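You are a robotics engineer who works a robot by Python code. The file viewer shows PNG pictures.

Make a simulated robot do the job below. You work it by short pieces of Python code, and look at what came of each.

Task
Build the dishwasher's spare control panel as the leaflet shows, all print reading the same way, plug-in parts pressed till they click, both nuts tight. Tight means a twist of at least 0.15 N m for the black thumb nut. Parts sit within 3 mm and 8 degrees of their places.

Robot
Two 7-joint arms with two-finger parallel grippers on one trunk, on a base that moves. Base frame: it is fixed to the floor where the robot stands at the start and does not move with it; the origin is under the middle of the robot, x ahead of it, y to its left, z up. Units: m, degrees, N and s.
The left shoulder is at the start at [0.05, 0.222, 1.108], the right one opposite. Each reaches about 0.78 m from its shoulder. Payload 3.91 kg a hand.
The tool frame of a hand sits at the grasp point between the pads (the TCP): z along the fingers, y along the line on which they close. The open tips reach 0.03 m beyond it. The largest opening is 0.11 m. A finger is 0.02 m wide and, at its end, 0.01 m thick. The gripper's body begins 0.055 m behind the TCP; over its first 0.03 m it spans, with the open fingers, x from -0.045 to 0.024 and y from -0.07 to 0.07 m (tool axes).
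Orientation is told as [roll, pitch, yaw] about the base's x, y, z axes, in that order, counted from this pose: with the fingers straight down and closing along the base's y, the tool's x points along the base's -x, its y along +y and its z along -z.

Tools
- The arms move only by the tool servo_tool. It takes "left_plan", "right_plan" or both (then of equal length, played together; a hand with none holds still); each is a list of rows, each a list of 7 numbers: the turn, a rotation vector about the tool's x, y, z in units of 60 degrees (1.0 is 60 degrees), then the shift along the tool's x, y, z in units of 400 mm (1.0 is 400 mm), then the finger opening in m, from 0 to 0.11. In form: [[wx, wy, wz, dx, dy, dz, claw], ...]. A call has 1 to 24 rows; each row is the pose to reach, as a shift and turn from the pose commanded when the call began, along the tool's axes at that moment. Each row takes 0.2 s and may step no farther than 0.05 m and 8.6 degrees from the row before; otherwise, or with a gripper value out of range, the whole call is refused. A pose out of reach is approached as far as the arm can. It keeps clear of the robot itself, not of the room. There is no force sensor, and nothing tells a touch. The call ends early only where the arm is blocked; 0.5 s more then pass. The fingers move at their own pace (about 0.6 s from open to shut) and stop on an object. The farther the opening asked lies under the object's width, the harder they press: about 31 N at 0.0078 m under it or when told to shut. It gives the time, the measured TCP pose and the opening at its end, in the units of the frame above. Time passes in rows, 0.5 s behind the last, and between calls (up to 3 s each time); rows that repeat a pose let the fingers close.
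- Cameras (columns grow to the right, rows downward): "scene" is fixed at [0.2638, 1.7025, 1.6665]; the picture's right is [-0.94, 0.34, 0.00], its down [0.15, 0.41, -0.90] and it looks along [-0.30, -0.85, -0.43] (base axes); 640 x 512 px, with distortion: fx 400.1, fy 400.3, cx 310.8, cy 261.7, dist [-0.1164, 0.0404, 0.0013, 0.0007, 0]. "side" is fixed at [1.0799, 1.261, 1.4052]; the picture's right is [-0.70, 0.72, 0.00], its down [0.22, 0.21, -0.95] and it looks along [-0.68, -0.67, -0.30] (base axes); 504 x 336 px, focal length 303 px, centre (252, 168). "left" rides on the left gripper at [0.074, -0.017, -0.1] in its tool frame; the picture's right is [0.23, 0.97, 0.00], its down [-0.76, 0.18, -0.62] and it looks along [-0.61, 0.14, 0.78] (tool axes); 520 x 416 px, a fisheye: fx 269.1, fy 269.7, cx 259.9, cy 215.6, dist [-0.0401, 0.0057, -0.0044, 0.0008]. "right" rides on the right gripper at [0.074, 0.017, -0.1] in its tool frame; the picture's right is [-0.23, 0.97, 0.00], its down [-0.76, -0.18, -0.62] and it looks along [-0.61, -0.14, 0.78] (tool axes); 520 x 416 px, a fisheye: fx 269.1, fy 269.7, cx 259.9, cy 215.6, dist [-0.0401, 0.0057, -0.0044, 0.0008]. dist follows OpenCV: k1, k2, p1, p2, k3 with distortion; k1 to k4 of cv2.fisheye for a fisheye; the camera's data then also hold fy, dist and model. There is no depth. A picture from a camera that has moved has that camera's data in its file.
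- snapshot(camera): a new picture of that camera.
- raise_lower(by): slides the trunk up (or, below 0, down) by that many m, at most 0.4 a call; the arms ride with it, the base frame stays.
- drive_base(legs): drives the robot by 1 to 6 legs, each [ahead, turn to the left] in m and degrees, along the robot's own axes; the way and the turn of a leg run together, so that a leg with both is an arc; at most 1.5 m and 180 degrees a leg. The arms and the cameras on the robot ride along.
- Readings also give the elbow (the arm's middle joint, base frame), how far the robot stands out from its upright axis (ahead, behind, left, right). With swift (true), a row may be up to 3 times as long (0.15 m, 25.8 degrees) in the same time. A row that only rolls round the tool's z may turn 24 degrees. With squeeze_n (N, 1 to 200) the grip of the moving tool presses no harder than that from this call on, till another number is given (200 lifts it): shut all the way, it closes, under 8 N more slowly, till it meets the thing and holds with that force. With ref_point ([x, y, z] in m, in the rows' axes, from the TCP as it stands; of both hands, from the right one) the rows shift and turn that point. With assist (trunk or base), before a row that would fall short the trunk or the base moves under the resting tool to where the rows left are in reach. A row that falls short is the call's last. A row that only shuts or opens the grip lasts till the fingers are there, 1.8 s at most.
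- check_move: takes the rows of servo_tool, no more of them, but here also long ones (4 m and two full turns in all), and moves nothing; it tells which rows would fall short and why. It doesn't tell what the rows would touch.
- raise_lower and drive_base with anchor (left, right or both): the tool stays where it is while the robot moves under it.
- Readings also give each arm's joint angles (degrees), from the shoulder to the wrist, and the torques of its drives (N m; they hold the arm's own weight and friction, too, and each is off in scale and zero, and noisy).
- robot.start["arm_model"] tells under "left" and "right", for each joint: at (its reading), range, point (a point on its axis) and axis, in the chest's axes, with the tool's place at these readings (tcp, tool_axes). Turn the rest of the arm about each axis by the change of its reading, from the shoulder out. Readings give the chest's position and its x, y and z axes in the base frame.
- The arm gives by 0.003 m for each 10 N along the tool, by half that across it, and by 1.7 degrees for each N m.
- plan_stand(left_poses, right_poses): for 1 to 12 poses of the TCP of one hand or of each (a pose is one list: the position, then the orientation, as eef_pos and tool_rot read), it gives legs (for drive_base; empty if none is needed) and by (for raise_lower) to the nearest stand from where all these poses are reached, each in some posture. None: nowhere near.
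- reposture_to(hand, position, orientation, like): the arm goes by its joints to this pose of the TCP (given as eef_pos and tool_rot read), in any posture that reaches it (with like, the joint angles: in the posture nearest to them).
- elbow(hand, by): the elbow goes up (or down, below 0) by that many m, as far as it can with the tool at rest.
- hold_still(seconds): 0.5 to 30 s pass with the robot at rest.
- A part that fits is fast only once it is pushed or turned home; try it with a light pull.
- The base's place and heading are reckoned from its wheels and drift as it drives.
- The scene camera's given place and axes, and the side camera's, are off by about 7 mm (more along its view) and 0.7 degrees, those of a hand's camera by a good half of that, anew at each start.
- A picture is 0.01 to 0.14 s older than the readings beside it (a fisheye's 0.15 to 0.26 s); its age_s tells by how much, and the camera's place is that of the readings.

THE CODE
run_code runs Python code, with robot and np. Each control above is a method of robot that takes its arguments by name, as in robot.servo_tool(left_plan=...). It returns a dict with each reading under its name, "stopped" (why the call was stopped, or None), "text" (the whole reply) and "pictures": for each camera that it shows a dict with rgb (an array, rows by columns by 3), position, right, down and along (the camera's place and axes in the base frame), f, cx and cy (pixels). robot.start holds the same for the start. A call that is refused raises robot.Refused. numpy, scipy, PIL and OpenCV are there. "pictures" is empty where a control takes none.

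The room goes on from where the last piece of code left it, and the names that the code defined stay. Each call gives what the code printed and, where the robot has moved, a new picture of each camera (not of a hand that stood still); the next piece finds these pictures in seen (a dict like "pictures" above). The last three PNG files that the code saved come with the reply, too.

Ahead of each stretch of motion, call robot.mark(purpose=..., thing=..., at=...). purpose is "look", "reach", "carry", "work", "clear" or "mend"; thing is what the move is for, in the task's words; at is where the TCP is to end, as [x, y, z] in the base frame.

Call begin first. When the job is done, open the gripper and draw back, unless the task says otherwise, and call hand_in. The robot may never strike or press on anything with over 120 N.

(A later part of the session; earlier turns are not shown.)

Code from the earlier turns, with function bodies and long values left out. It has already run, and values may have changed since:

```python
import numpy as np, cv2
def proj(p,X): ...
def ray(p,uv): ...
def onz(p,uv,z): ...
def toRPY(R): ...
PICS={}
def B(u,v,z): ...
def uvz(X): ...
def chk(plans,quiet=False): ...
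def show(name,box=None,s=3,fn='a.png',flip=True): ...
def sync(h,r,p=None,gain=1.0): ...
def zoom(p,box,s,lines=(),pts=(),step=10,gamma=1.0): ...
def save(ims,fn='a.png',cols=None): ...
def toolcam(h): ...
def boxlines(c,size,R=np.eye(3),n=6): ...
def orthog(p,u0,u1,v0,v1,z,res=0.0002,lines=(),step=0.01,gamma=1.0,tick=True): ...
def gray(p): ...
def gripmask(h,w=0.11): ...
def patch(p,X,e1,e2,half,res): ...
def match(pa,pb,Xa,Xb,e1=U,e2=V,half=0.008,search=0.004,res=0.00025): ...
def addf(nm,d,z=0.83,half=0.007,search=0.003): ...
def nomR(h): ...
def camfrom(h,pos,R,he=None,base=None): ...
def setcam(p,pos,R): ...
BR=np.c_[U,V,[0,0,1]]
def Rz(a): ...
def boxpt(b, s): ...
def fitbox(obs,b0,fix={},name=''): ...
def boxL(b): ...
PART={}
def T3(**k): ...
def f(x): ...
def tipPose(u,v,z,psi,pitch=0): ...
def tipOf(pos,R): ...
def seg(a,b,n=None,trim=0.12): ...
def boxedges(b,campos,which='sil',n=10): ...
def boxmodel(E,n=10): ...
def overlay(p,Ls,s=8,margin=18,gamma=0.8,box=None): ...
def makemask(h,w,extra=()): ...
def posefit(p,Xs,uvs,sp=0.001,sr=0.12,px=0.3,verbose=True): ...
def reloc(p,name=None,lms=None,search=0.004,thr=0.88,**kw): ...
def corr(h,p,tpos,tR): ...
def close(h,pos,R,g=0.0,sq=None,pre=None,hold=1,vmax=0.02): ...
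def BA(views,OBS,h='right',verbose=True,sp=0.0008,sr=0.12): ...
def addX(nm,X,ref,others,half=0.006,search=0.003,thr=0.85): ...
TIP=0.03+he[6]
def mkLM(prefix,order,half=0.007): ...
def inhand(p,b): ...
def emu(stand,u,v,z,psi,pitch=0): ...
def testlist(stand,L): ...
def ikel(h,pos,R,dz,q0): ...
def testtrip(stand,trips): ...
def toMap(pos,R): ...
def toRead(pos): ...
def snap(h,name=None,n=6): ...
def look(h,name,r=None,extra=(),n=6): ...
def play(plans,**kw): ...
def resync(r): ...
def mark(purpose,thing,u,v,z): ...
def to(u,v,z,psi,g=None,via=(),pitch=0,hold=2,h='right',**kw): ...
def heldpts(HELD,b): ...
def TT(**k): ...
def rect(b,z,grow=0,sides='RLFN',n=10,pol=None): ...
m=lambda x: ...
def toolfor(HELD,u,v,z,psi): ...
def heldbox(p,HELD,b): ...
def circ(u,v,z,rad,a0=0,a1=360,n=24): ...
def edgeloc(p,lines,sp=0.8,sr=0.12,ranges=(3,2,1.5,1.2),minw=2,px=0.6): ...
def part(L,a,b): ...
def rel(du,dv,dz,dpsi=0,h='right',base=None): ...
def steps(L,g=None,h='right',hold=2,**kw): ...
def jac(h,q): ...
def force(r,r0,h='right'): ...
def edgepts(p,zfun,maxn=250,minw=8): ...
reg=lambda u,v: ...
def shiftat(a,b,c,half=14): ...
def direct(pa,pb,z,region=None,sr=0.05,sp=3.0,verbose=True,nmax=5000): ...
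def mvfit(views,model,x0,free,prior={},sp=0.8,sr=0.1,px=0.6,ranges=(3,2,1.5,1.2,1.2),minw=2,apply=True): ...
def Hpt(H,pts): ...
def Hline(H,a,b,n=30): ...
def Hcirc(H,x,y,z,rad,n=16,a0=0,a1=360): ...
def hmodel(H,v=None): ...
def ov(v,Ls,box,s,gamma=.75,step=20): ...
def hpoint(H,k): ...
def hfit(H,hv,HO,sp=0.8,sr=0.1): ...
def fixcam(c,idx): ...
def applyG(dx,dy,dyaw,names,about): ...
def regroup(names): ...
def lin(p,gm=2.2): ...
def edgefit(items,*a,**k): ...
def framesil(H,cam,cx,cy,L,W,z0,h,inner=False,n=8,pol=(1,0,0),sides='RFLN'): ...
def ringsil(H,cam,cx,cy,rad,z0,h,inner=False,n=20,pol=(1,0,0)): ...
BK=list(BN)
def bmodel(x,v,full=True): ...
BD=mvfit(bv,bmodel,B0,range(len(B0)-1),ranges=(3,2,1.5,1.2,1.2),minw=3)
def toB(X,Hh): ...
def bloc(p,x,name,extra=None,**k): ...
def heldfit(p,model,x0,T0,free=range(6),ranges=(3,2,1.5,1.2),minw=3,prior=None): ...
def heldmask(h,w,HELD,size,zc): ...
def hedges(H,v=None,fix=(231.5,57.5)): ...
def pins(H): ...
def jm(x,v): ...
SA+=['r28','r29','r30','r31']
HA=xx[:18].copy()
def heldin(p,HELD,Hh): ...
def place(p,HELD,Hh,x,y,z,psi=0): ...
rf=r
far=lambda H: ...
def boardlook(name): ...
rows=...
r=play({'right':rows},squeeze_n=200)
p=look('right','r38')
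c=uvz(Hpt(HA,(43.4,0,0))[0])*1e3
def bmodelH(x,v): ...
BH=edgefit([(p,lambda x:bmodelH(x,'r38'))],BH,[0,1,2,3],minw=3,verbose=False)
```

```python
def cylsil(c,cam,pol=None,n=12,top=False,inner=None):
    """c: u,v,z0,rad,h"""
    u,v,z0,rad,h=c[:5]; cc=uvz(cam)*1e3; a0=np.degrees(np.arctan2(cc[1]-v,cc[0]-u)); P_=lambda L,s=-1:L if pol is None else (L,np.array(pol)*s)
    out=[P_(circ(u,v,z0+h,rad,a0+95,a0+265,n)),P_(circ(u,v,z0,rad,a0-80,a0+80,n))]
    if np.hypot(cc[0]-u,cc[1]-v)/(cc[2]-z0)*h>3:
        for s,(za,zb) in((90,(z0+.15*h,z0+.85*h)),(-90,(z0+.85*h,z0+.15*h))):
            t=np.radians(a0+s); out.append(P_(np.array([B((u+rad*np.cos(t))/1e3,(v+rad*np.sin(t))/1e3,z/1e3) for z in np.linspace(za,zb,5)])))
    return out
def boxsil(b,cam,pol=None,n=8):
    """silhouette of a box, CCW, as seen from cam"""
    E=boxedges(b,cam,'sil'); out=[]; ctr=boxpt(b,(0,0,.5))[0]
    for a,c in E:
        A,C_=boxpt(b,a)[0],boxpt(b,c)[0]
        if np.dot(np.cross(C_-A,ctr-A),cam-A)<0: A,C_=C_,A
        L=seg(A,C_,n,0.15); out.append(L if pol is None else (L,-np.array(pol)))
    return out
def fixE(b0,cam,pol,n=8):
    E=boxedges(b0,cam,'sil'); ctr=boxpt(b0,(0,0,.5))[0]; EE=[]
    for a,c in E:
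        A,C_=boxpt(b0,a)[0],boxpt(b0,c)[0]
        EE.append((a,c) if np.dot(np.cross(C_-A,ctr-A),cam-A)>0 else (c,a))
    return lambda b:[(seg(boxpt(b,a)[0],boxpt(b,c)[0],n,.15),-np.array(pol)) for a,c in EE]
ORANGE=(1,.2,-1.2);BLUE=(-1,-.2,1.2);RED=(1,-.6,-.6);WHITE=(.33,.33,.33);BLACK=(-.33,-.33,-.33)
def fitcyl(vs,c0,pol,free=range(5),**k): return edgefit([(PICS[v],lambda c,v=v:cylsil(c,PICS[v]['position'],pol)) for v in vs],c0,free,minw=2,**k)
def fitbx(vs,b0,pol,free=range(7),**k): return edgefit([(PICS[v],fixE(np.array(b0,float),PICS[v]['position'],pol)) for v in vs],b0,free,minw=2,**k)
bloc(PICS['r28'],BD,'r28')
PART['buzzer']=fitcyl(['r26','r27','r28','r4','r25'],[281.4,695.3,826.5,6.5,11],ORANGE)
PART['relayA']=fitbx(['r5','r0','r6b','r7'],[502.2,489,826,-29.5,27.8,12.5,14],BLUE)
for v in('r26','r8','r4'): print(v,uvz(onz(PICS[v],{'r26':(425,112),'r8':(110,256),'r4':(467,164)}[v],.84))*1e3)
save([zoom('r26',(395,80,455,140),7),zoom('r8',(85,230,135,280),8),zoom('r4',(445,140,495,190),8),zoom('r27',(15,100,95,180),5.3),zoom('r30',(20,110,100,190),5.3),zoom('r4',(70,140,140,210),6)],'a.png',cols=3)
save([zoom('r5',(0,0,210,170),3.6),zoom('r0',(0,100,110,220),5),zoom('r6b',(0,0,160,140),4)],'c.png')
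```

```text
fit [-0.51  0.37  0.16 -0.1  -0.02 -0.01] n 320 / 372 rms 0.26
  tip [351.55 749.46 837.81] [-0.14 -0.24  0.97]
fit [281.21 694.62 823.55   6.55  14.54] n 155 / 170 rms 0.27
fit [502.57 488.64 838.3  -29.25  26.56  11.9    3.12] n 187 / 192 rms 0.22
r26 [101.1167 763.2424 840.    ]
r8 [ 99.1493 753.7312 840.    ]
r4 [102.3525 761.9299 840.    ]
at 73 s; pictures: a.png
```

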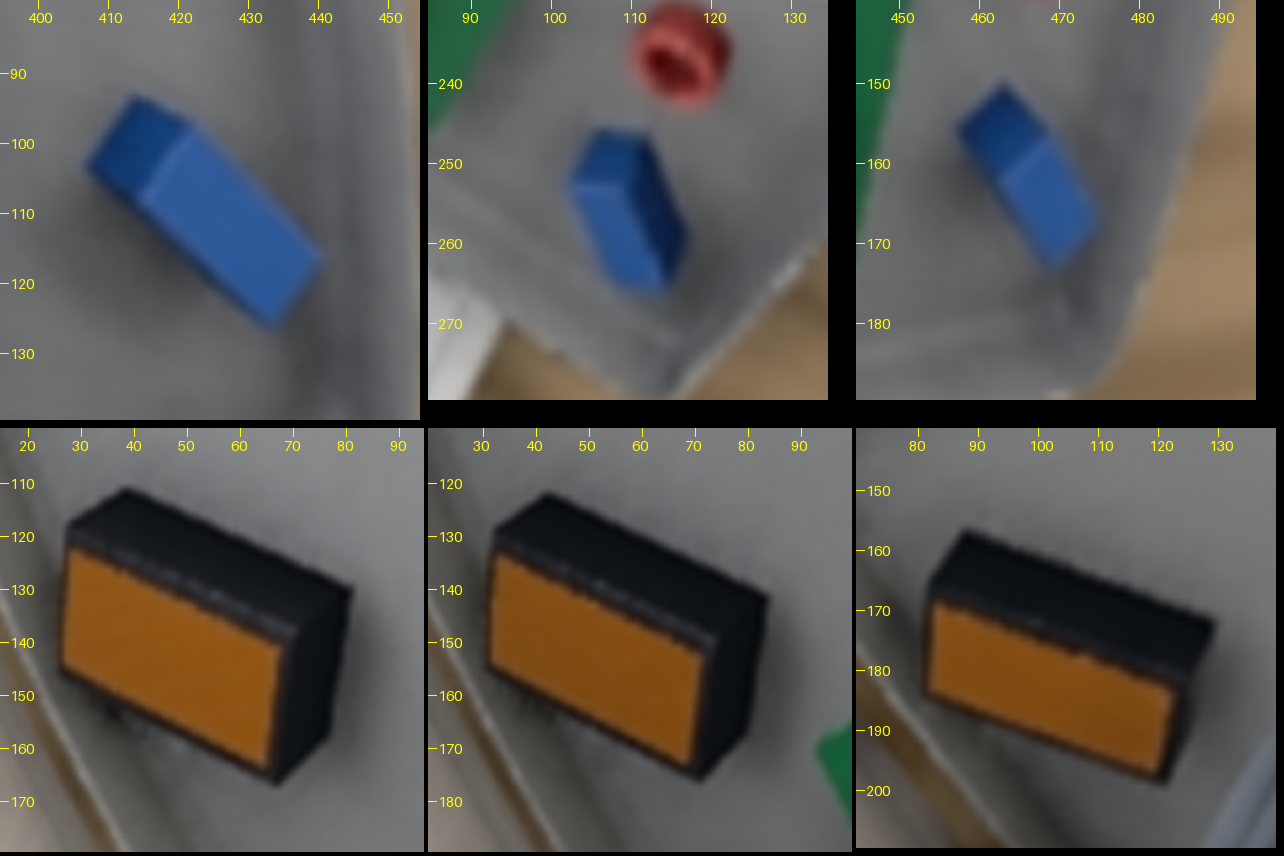

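```python
oB=[('r26',(1,1,0),(406.8,103)),('r26',(1,-1,0),(413.8,93)),('r26',(1,1,1),(414.2,108.5)),('r26',(1,-1,1),(422,97.8)),('r26',(-1,1,1),(433.3,126.3)),('r26',(-1,-1,1),(440.5,116.3)),
('r8',(1,1,0),(105.5,245.5)),('r8',(1,-1,0),(112.3,246.3)),('r8',(1,1,1),(102,252.5)),('r8',(1,-1,1),(109,252.7)),('r8',(-1,1,1),(107.7,265.5)),('r8',(-1,-1,1),(114.2,266)),('r8',(-1,-1,0),(117.3,259)),
('r4',(1,1,0),(457,156)),('r4',(1,-1,0),(463,149.8)),('r4',(1,1,1),(462.7,162.8)),('r4',(1,-1,1),(468.7,157)),('r4',(-1,1,1),(469.3,173.2)),('r4',(-1,-1,1),(475,167.3))]
PART['relayB']=fitbox(oB,[101,762,826,-60,27,12,14],name='relayB')
oD=[('r27',(1,-1,0),(39,110.5)),('r27',(-1,-1,0),(81.5,130)),('r27',(-1,1,0),(77,157.5)),('r27',(1,-1,1),(27.3,118)),('r27',(-1,1,1),(67.3,167.3)),('r27',(1,1,1),(25.5,145.5)),
('r4',(1,-1,0),(88,156.2)),('r4',(-1,-1,0),(129.8,171.8)),('r4',(1,-1,1),(81.7,165)),('r4',(-1,1,1),(121.7,199.2)),('r4',(1,1,1),(80.3,184)),('r4',(-1,-1,1),(124.5,180.7))]
PART['display']=fitbox(oD,[530,675,826,-40,56,30,16],name='display')
PART['display']=fitbx(['r27','r30','r4','r6b','r7'],PART['display'],BLACK)
save([zoom('r5',(0,0,210,170),3.4),zoom('r0',(0,100,110,220),4.8)],'a.png')
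save([zoom('r6b',(0,0,160,140),4),zoom('r25',(0,270,80,350),7),zoom('r27',(0,40,60,160),4.6)],'b.png')
save([overlay('r26',cylsil(PART['buzzer'],PICS['r26']['position']),s=9,margin=8),overlay('r28',cylsil(PART['buzzer'],PICS['r28']['position']),s=9,margin=8),overlay('r25',cylsil(PART['buzzer'],PICS['r25']['position']),s=9,margin=8)],'c.png')
```

```text
relayB u,v,z0,psi,L,W,H [ 98.1 763.9 826.1 -45.8  27.2  11.9  14.2] top 840.3 sd [0.2 0.2 0.4 0.5 0.3 0.2 0.3] maxres 0.7
display u,v,z0,psi,L,W,H [523.4 688.7 827.  -42.4  54.2  28.3  16.5] top 843.5 sd [0.5 0.2 0.6 0.3 0.3 0.3 0.3] maxres 0.6
fit [525.01 688.94 825.19 -42.05  54.99  29.01  17.68] n 189 / 240 rms 0.23
at 73 s; pictures: a.png, b.png, c.png
```

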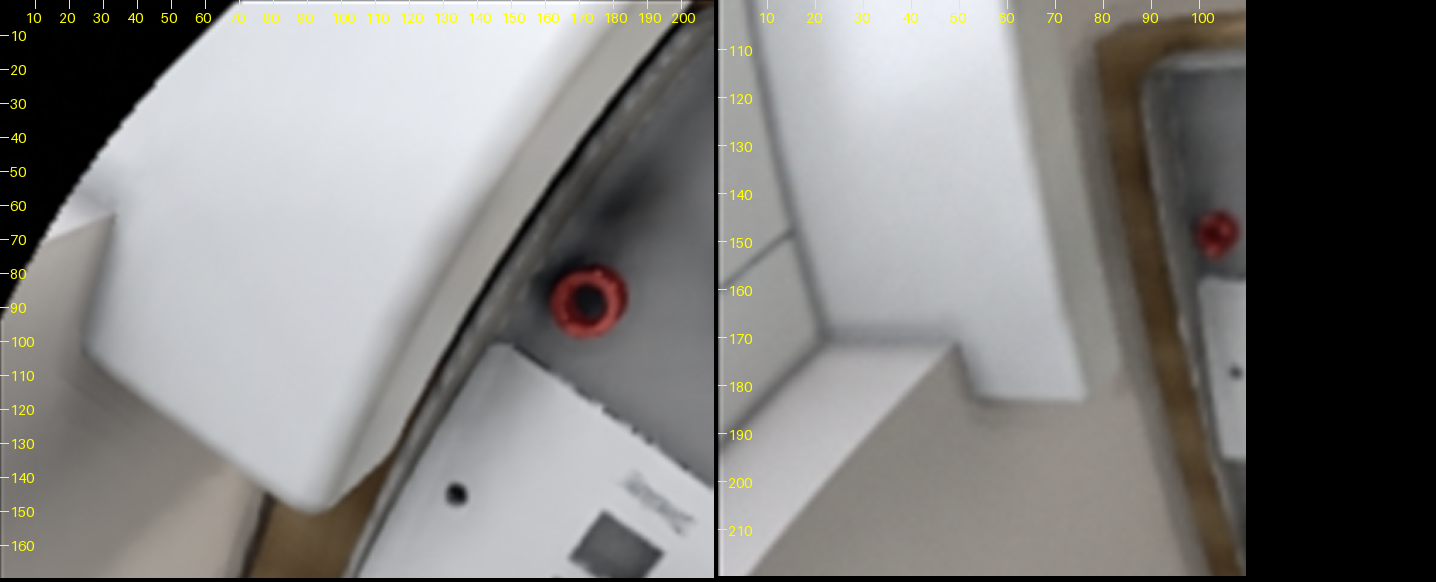

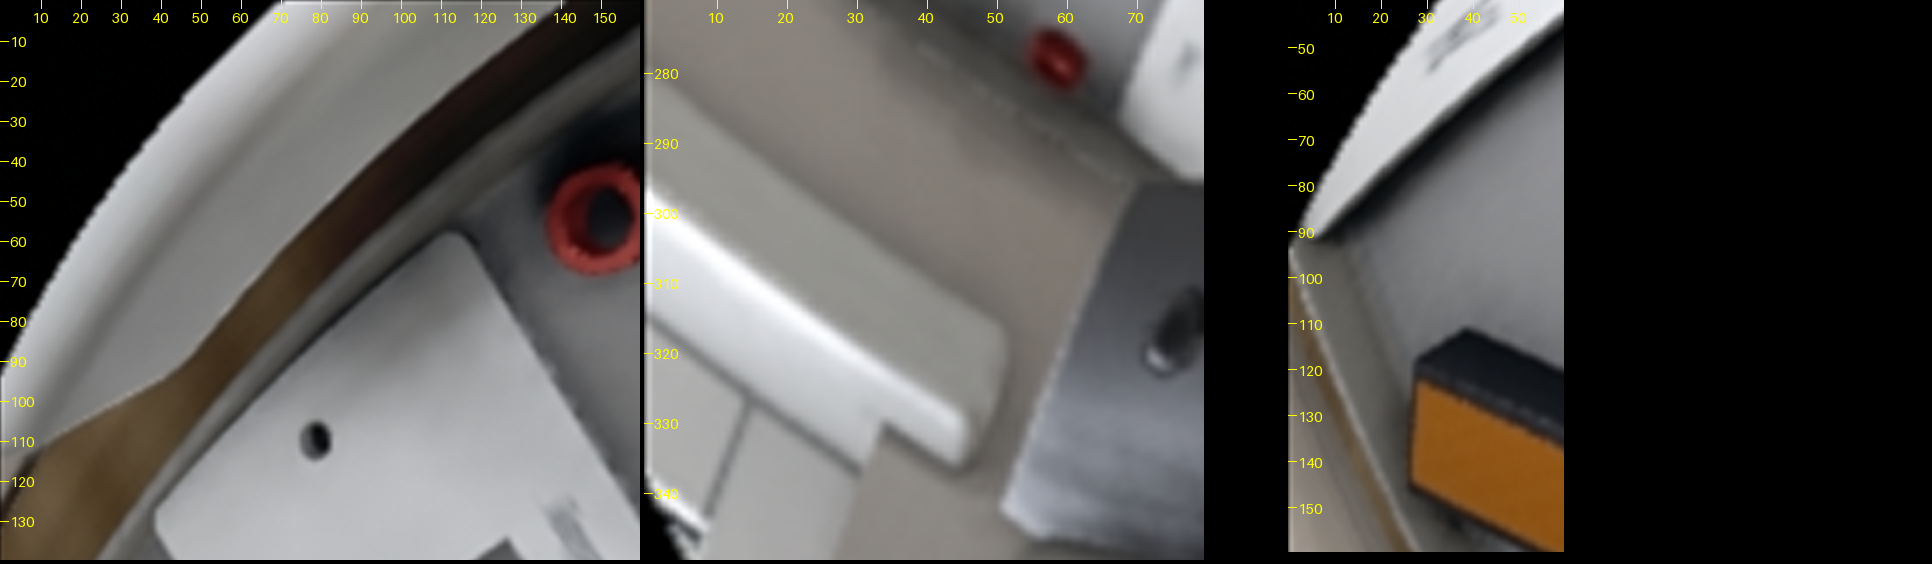

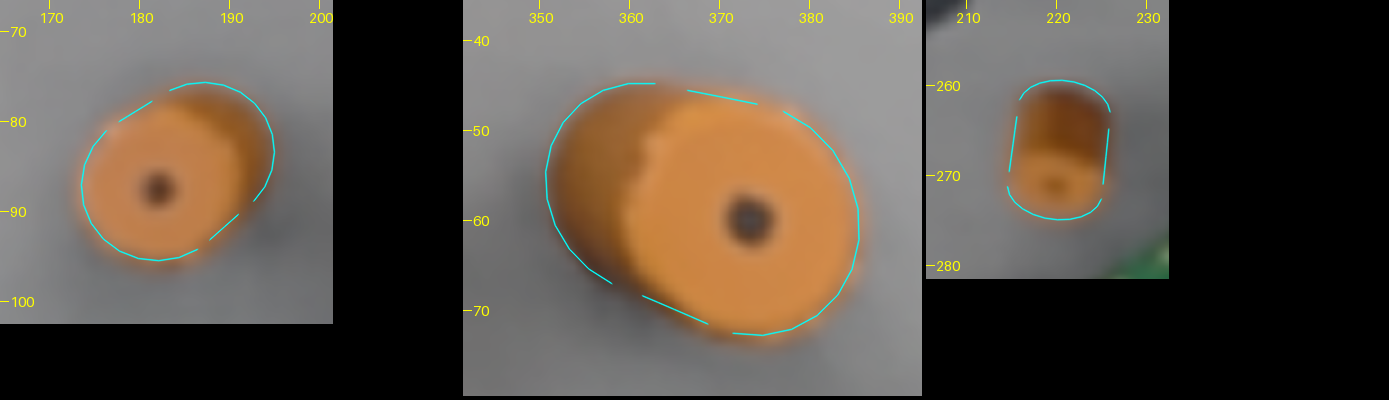

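```python
print('sill top corner');TT(r5=(92,152),r0=(76.5,183.3),r25=(44.5,336))
print('sill bottom corner');TT(r5=(113,135),r6b=(43,93),r25=(51.5,317))
print('wall corner');TT(r5=(34,62),r0=(50,171),r25=(33.7,330))
c=PART['buzzer']; mark('reach','buzzer',c[0],c[1],832)
r=to(c[0],c[1],858,0,0.03,via=[(30,610,915,1,0.04),(230,680,895,0,0.03)]); p=look('right','r39'); SA.append('r39')
def disc(c,z): return [(circ(c[0],c[1],z,c[2]),np.array(WHITE))]
cb=fitcyl(['r39'],c,ORANGE,[0,1]); xd=edgefit([(p,lambda x:disc(x,838.1))],[cb[0],cb[1],1.3],range(3),minw=2)
save([overlay(p,cylsil(cb,p['position'])+disc(xd,838.1),s=8,margin=45)],'a.png')
```

```text
sill top corner
[550.3 530.6 938.4] [array([-1.9,  5.5]), array([-1.3,  1.5]), array([-1. , -3.3])]
sill bottom corner
[552.7 534.6 903.6] [array([ 0.8, -1.7]), array([1.2, 0.4]), array([0.3, 0.8])]
wall corner
[611.4 508.7 931.9] [array([0.7, 0.2]), array([-0.1, -0.4]), array([0.2, 0.4])]
right t 75.2 err uvz [ 0.2 -0.4  1. ] w 0.0296 q [72.4, 74.9, -75.5, 93.0, 85.5, -87.7, 36.2] tq [10.06, 2.85, 5.31, 0.14, -0.1, -0.07, 0.05]
r39 read tip [281.64 694.21 858.95] [0.03 0.07 0.07] cmd tip [281.21 694.62 858.  ] w 0.0296
fit [282.09 695.4  823.55   6.55  14.54] n 34 / 34 rms 0.29
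fit [282.16 695.44   1.49] n 24 / 24 rms 0.1
at 75 s; pictures: scene, right, side, a.png
```

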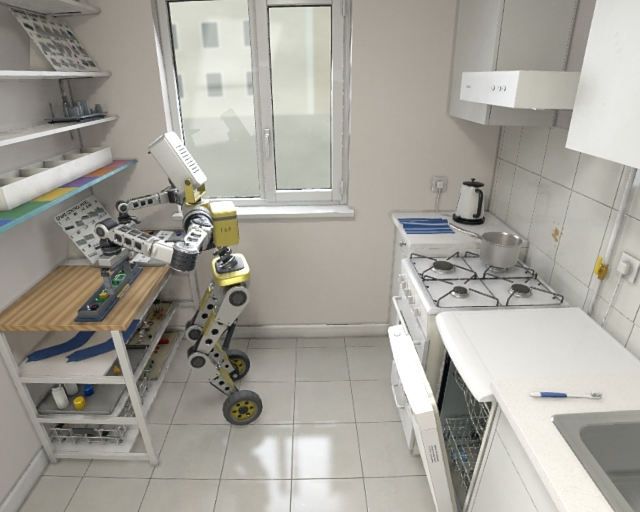

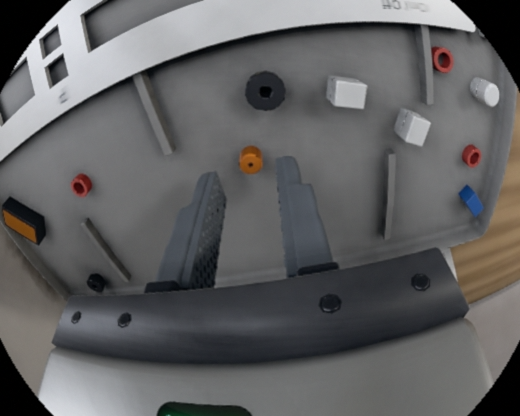

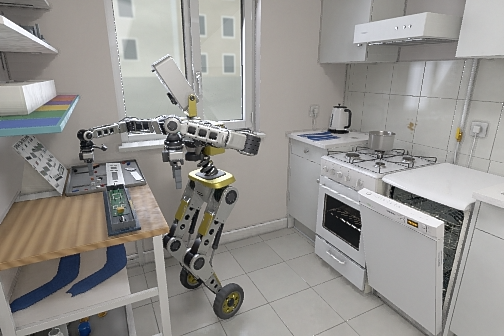

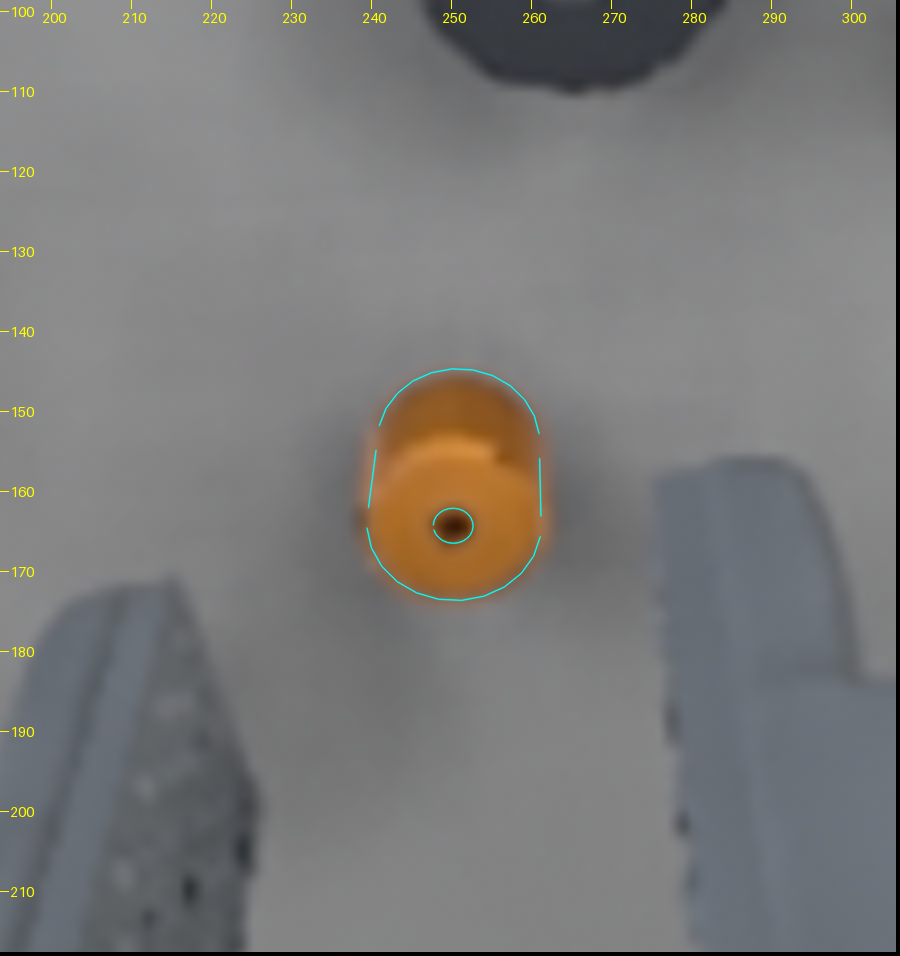

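```python
save([zoom('r39',(320,60,380,120),7.5,gamma=1.2),zoom('r39',(385,97,445,157),7.5,gamma=1.2),zoom('r39',(455,62,515,122),7.5,gamma=1.2),zoom('r39',(235,62,295,122),7.5,gamma=.6),
zoom('r25',(205,205,260,255),8,gamma=1.2),zoom('r25',(255,192,310,242),8,gamma=1.2),zoom('r25',(262,90,317,140),8,gamma=1.2),zoom('r8',(108,180,183,240),6,gamma=1.2),
zoom('r8',(250,60,300,110),9,gamma=1.2),zoom('r26',(295,5,345,55),9,gamma=1.2),zoom('r28',(80,66,130,116),9),zoom('r25',(246,150,296,200),9)],'a.png',cols=4)
```

```text
at 75 s; pictures: a.png
```

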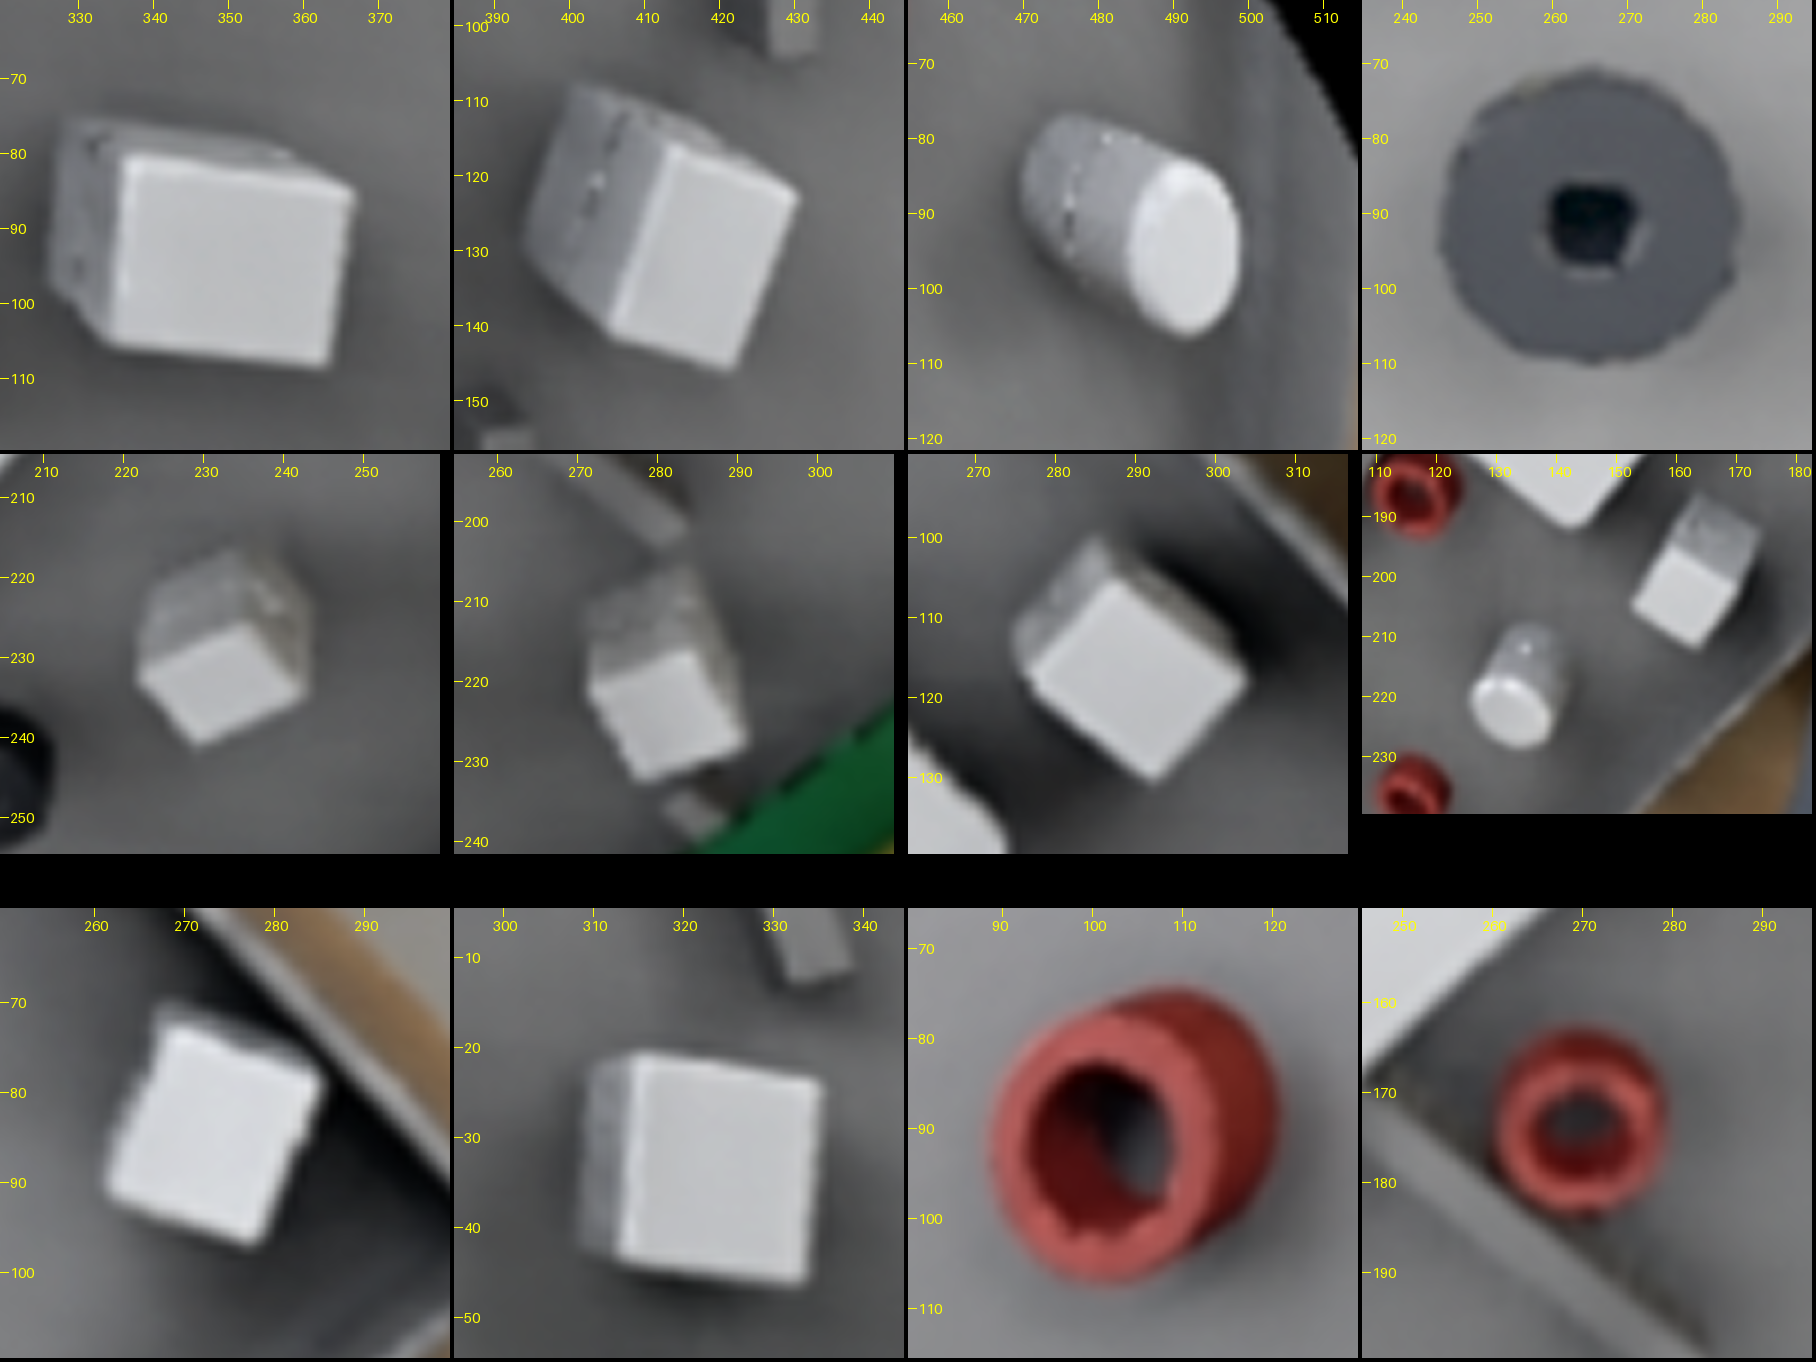

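```python
def initrect(v,cs,z):
    X=uvz(onz(PICS[v],cs,z/1e3))[:,:2]*1e3; e=[X[1]-X[0]+X[2]-X[3],X[2]-X[1]+X[3]-X[0]]; l=[np.linalg.norm(a)/2 for a in e]; k=int(l[1]>l[0])
    a=(np.degrees(np.arctan2(e[k][1],e[k][0]))+90)%180-90; return np.r_[X.mean(0),a,l[k],l[1-k]]
print('top');X=TT(r39=(363.5,108.7),r4=(405.5,100.3),r25=(243.5,234.3))
zc=X[2]*1e3
caps=[initrect('r39',[(336,80),(367,85),(363.5,108.7),(334,105.7)],zc),initrect('r39',[(413.5,115.3),(430.8,122.5),(421.5,146.3),(405,141.5)],zc),
 initrect('r25',[(287.5,105),(304.3,118),(292.3,131),(276.5,118.3)],zc),initrect('r8',[(268.5,72.3),(285.5,78.5),(278,97.3),(261,91)],zc)]
print(np.array(caps))
print('ring');TT(r28=(101,92.3),r27=(150,76),r39=(80.5,186.5)); TT(r25=(270,175),r8=(115.5,187.5),r39=(444,59.5)); TT(r26=(407.5,61.5),r39=(473.5,157),r4=(468,132.3)); TT(r5=(171.5,89),r7=(124,66),r0=(103,148.5))
print('round');TT(r39=(491.5,94.5),r8=(132.3,222.5),r4=(483,94)); print('nut');TT(r39=(265.3,91.5),r4=(350.5,84.5),r25=(201.5,247))
```

```text
top
[211.4 670.9 842. ] [array([ 0.8, -0.3]), array([-0.5, -0.1]), array([0.1, 0.2])]
[[218.7974 662.0484 -13.6594  17.7506  14.4413]
 [174.5088 689.1107  69.5551  17.7916  14.5055]
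 [ 94.4928 612.4359 -83.3219  17.2515  14.5136]
 [102.5539 446.3414 -62.2408  17.6033  14.9291]]
ring
[416.3 679.7 832.5] [array([1.3, 0.4]), array([ 0.1, -0. ]), array([-1. , -0.2])]
[146.2 643.5 833.2] [array([0.3, 0.2]), array([ 0. , -0.6]), array([0.7, 0.3])]
[108.2 719.8 832.2] [array([ 0.2, -0.3]), array([-0.1,  0.1]), array([-0.2,  0.1])]
[545.7 516.1 832.9] [array([ 0.7, -0.5]), array([-0.2, -0.7]), array([0.1, 0.4])]
round
[104.9 664.  842.2] [array([0.5, 0.4]), array([ 0.1, -0.4]), array([-0.1,  0. ])]
nut
[263.6 653.6 836.8] [array([ 0.5, -0.8]), array([-0.4, -0. ]), array([0.3, 0.3])]
at 75 s; pictures: none, as the robot has not moved
```

```python
print([k for k in PICS])
p=PICS['r39']
save([p['rgb'],overlay('r39',cylsil(cb,p['position']),s=6,margin=30)])
```

```text
['r0', 'l0', 'r1', 'r2', 'r3', 'r4', 'r5', 'l1', 'r6b', 'r7', 'r8', 'r9', 'r10', 'r11', 'r12', 'r13', 'r14', 'r15', 'r16', 'r17_0', 'r17_1', 'r18', 'r19', 'r20', 'r21_0', 'r21_1', 'r22', 'r23', 'r24', 'r25', 'r26', 'r27', 'r28', 'r29', 'r30', 'r31', 'r32', 'l2', 'r33', 'r34', 'l3', 'r35', 'r36', 'l4', 'r37', 'r38', 'r39']
at 75 s; pictures: a.png
```

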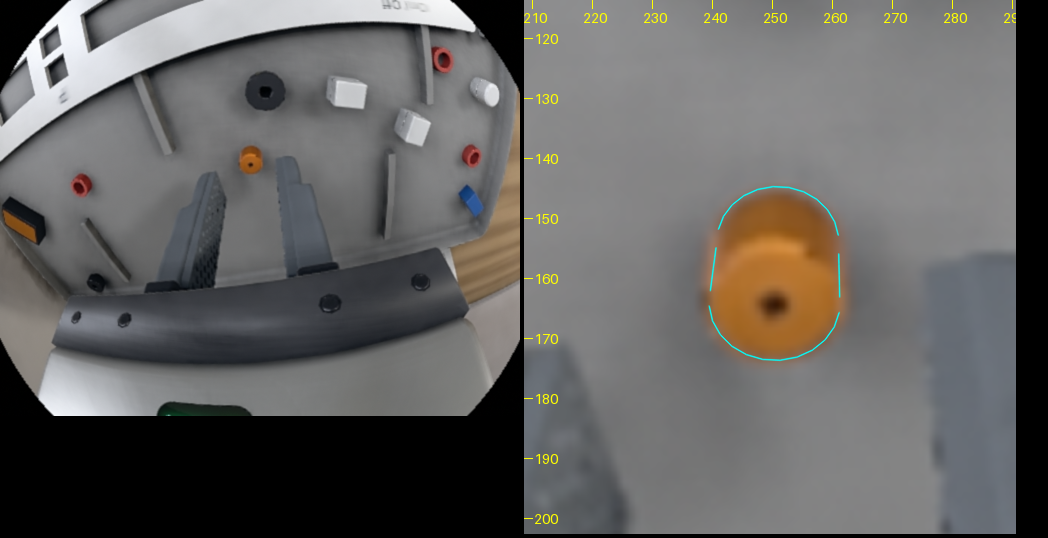

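```python
p=PICS['r39']
print(tipOf(*p['pose']),toRPY(p['pose'][1]))
mark('reach','buzzer',282.1,695.4,832.3)
pos,R=corr('right',p,*tipPose(282.1,695.4,832.5,0))
r=close('right',pos,R,g=0.0,pre=0.026,hold=2)
p=look('right','r40',r)
save([p['rgb'],zoom(p,(200,110,310,200),6)])
```

```text
[281.6353 694.2108 858.9478] [  0.0335   0.0666 -19.9312]
right t 76.9 err uvz [-0.9 -0.7 -0.1] w 0.0122 q [69.3, 74.1, -76.6, 91.7, 84.3, -83.7, 35.9] tq [10.03, 3.27, 5.5, -0.22, -0.03, 0.01, -0.01]
r40 read tip [280.74 695.22 831.52] [-0.04  0.14 -0.02] cmd tip [281.67 695.81 831.55] w 0.0122
at 77 s; pictures: scene, right, side, a.png
```

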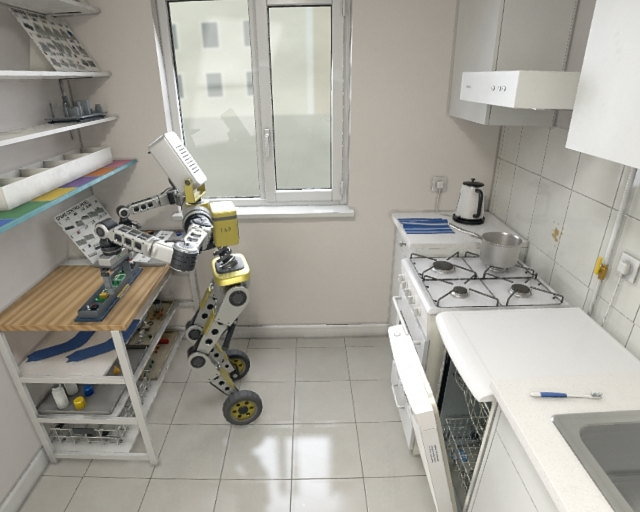

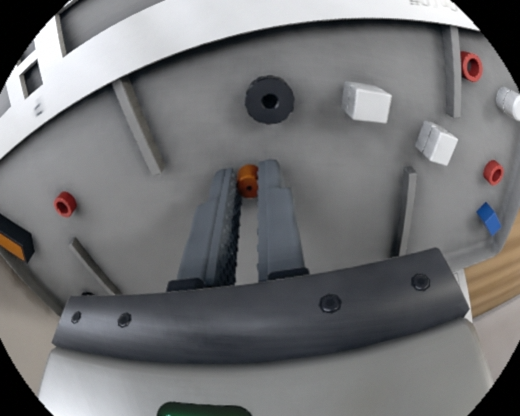

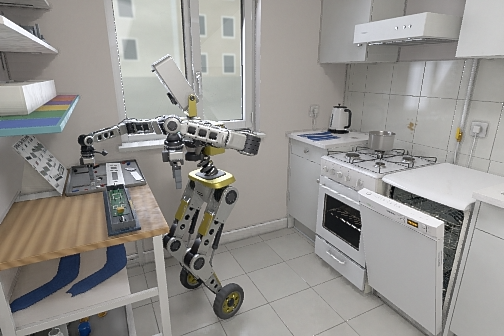

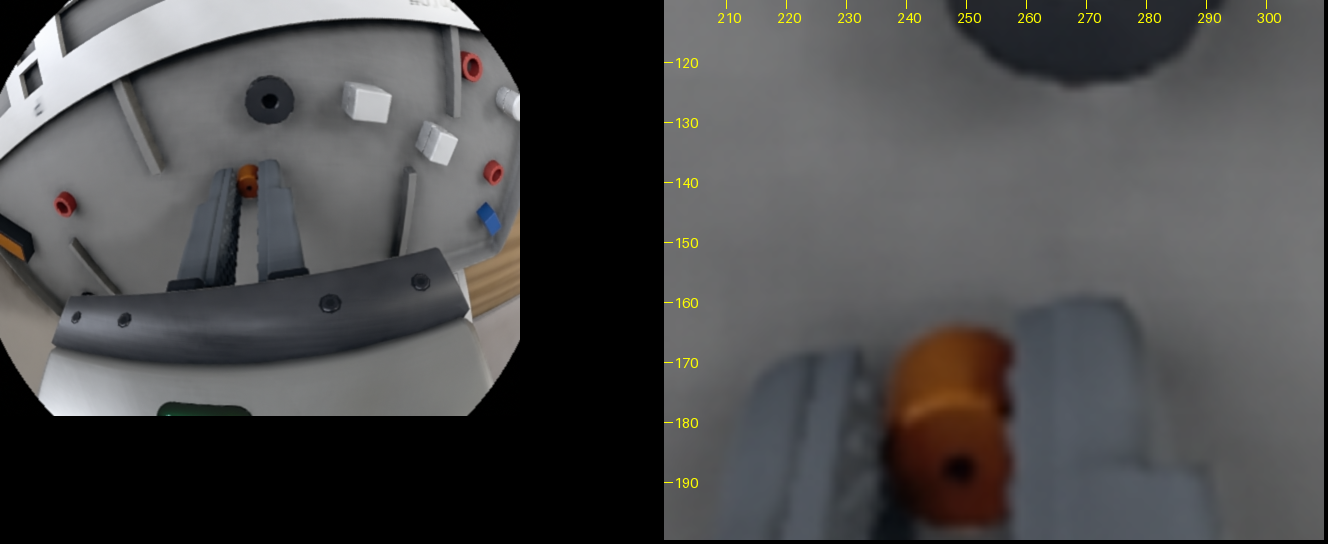

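```python
p=PICS['r40']
direct(PICS['r39'],p,826,region=lambda u,v:(v>630))
t=camfrom('right',np.zeros(3),np.eye(3),base=p)
def dotc(p,c,rad=4):
    g=p['rgb'][...,0].astype(float); x0,y0=[int(round(a)) for a in c]; W=g[y0-rad:y0+rad+1,x0-rad:x0+rad+1]
    w=np.clip(np.percentile(W,60)-W-0.25*(np.percentile(W,60)-W.min()),0,None); yy,xx=np.mgrid[y0-rad:y0+rad+1,x0-rad:x0+rad+1]
    return np.array([(w*xx).sum(),(w*yy).sum()])/w.sum()
d=dotc(p,(249,188)); print(d)
dr=ray(t,d[None])[0]
for zt in (5,6,7,8):
    s=(TIP-zt/1e3-t['position'][2])/dr[2]; print(zt,((t['position']+s*dr)*1e3).round(2))
d39=dotc(PICS['r39'],(250,164)); print(d39)
print((uvz(onz(p,d[None],.8381))*1e3).round(2))
```

```text
direct n 5000 x [-0.82 -2.59 -1.17 -0.05 -0.    0.03  0.9 ] tip [283.47 695.34 830.35] moved [  1.84   1.13 -28.59]
[248.6367 187.8825]
5 [-1.46 -0.74 23.02]
6 [-0.84 -0.56 22.02]
7 [-0.22 -0.37 21.02]
8 [ 0.39 -0.19 20.02]
[250.2011 164.4145]
[283.7  695.12 838.1 ]
at 77 s; pictures: none, as the robot has not moved
```

```python
def tcirc(x,y,z,rad,a0=0,a1=360,n=30):
    a=np.radians(np.linspace(a0,a1,n)); return np.c_[x+rad*np.cos(a),y+rad*np.sin(a),np.full(n,TIP*1e3-z)]/1e3
ims=[]
for (x,y,zt,zb,rad) in ((-.2,-.35,7,-5,6.9),(-.84,-.55,6,-6,6.9),(0.4,-.2,8,-5,6.9)):
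    ims.append(zoom(p,(225,155,275,205),10,[proj(t,tcirc(x,y,zt,rad)),proj(t,tcirc(x,y,zb,rad,-80,80))],gamma=.7))
save(ims)
print(PART)
```

```text
{'switch': array([460.5379, 492.93  , 825.5164, -11.829 ,  28.8535,  21.1971,  15.9766]), 'relayA': array([502.5714, 488.638 , 838.3042, -29.2481,  26.5646,  11.9034,   3.1203]), 'window': array([384.4   , 488.3096, 827.3563,  32.8513,  65.7833,  40.8284,   3.    ]), 'buzzer': array([281.2096, 694.6245, 823.5517,   6.5464,  14.5427]), 'relayB': array([ 98.0727, 763.8882, 826.1147, -45.7934,  27.2047,  11.9252,  14.1705]), 'display': array([525.0128, 688.9354, 825.1895, -42.0465,  54.989 ,  29.011 ,  17.6759])}
at 77 s; pictures: a.png
```

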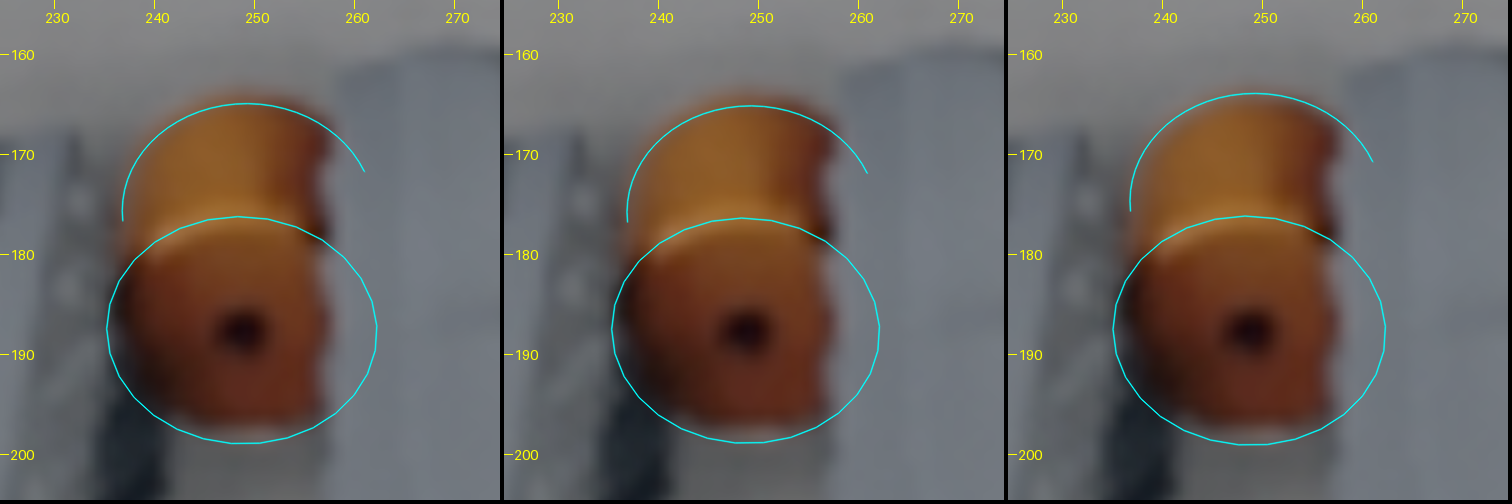

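```python
R0=tipPose(0,0,0,0)[1]; RP=R0.T@BR
HZ=(np.array([0.0,-0.25,TIP*1e3+5.3])/1e3,RP)
D=dict(zip(BK,BH))
c=uvz(Hpt(BH,(D['zx'],D['zy'],0))[0])*1e3; print(c)
mark('carry','buzzer',c[0],c[1],852)
r=to(c[0],c[1],863,2,via=[(275,690,880,0),(230,680,905,0),(-120,580,905,2),(c[0]+5,c[1],890,2)],hold=3)
ex=[np.vstack([tcirc(0,0,8,8),tcirc(0,0,-6,8)])]
p=look('right','r41',r,extra=ex)
save([p['rgb'],ov('r41',bmodel(BH,'r41'),(130,60,400,260),3.5)])
```

```text
[-181.6854  566.1341    0.    ]
right t 80.6 err uvz [ 0.7  3.6 -1. ] w 0.0122 q [79.7, 4.0, -82.2, 76.5, 78.4, -94.5, 88.1] tq [14.28, -1.45, 4.95, 0.43, -0.06, 0.05, 0.0]
r41 read tip [-182.49  569.73  862.02] [-0.11  0.19  1.87] cmd tip [-181.69  566.13  863.  ] w 0.0122
at 81 s; pictures: scene, right, side, a.png
```

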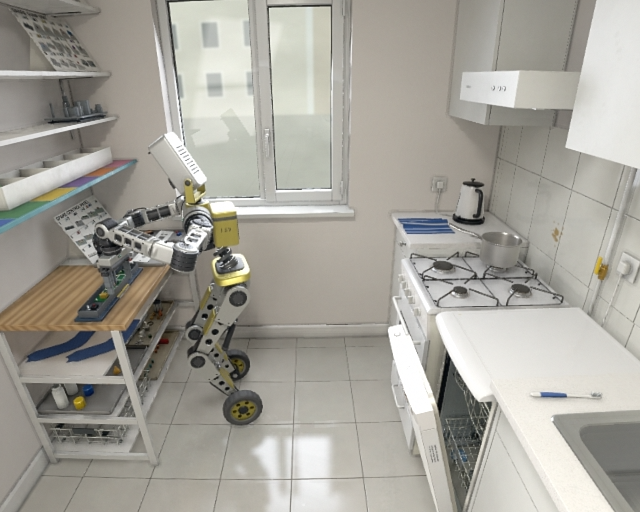

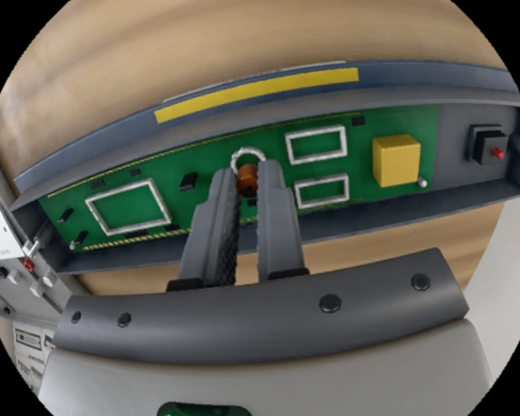

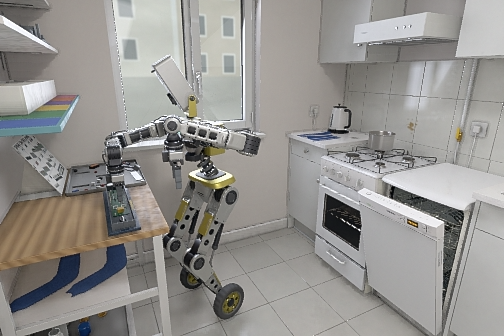

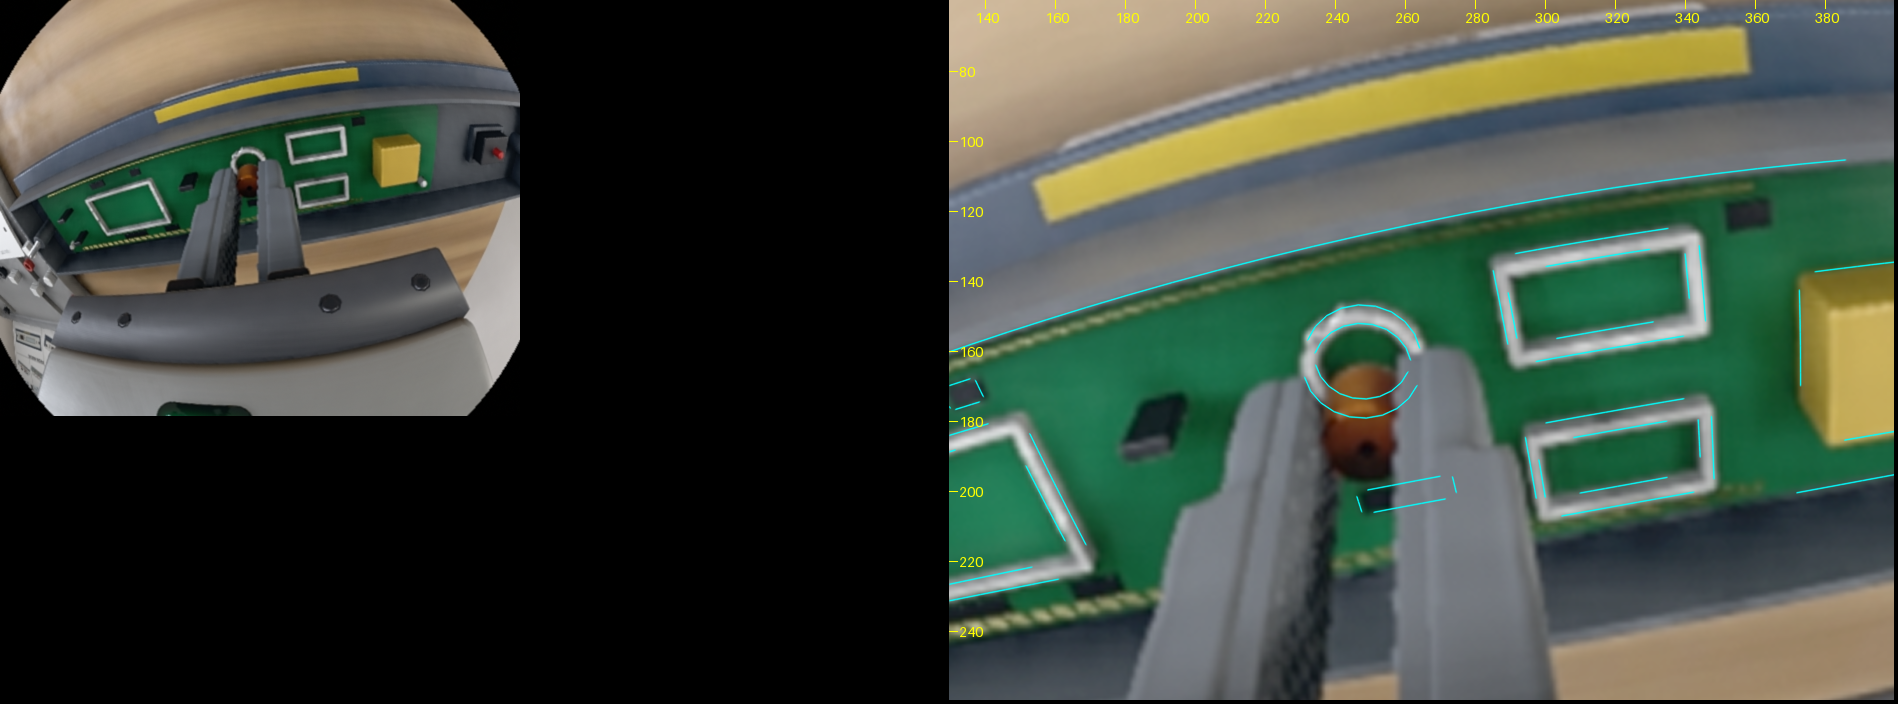

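```python
bloc(p,BH,'r41',sp=1.5)
print(heldin(p,HZ,BH), D['zx'],D['zy'])
print(dotc(p,(249,188)))
save([ov('r41',bmodel(BH,'r41'),(150,110,360,230),8)])
```

```text
fit [-0.38 -0.03  0.4  -0.14  0.04  0.07] n 236 / 372 rms 0.22
  tip [-182.26  569.39  862.42] [-0.26  0.18  1.94]
(array([-31.1896,  -8.7672, 857.1211]), array([-0.1778, -0.259 , -0.0431])) -31.004501304601277 -12.021643029388045
[248.6991 189.5611]
at 81 s; pictures: a.png
```

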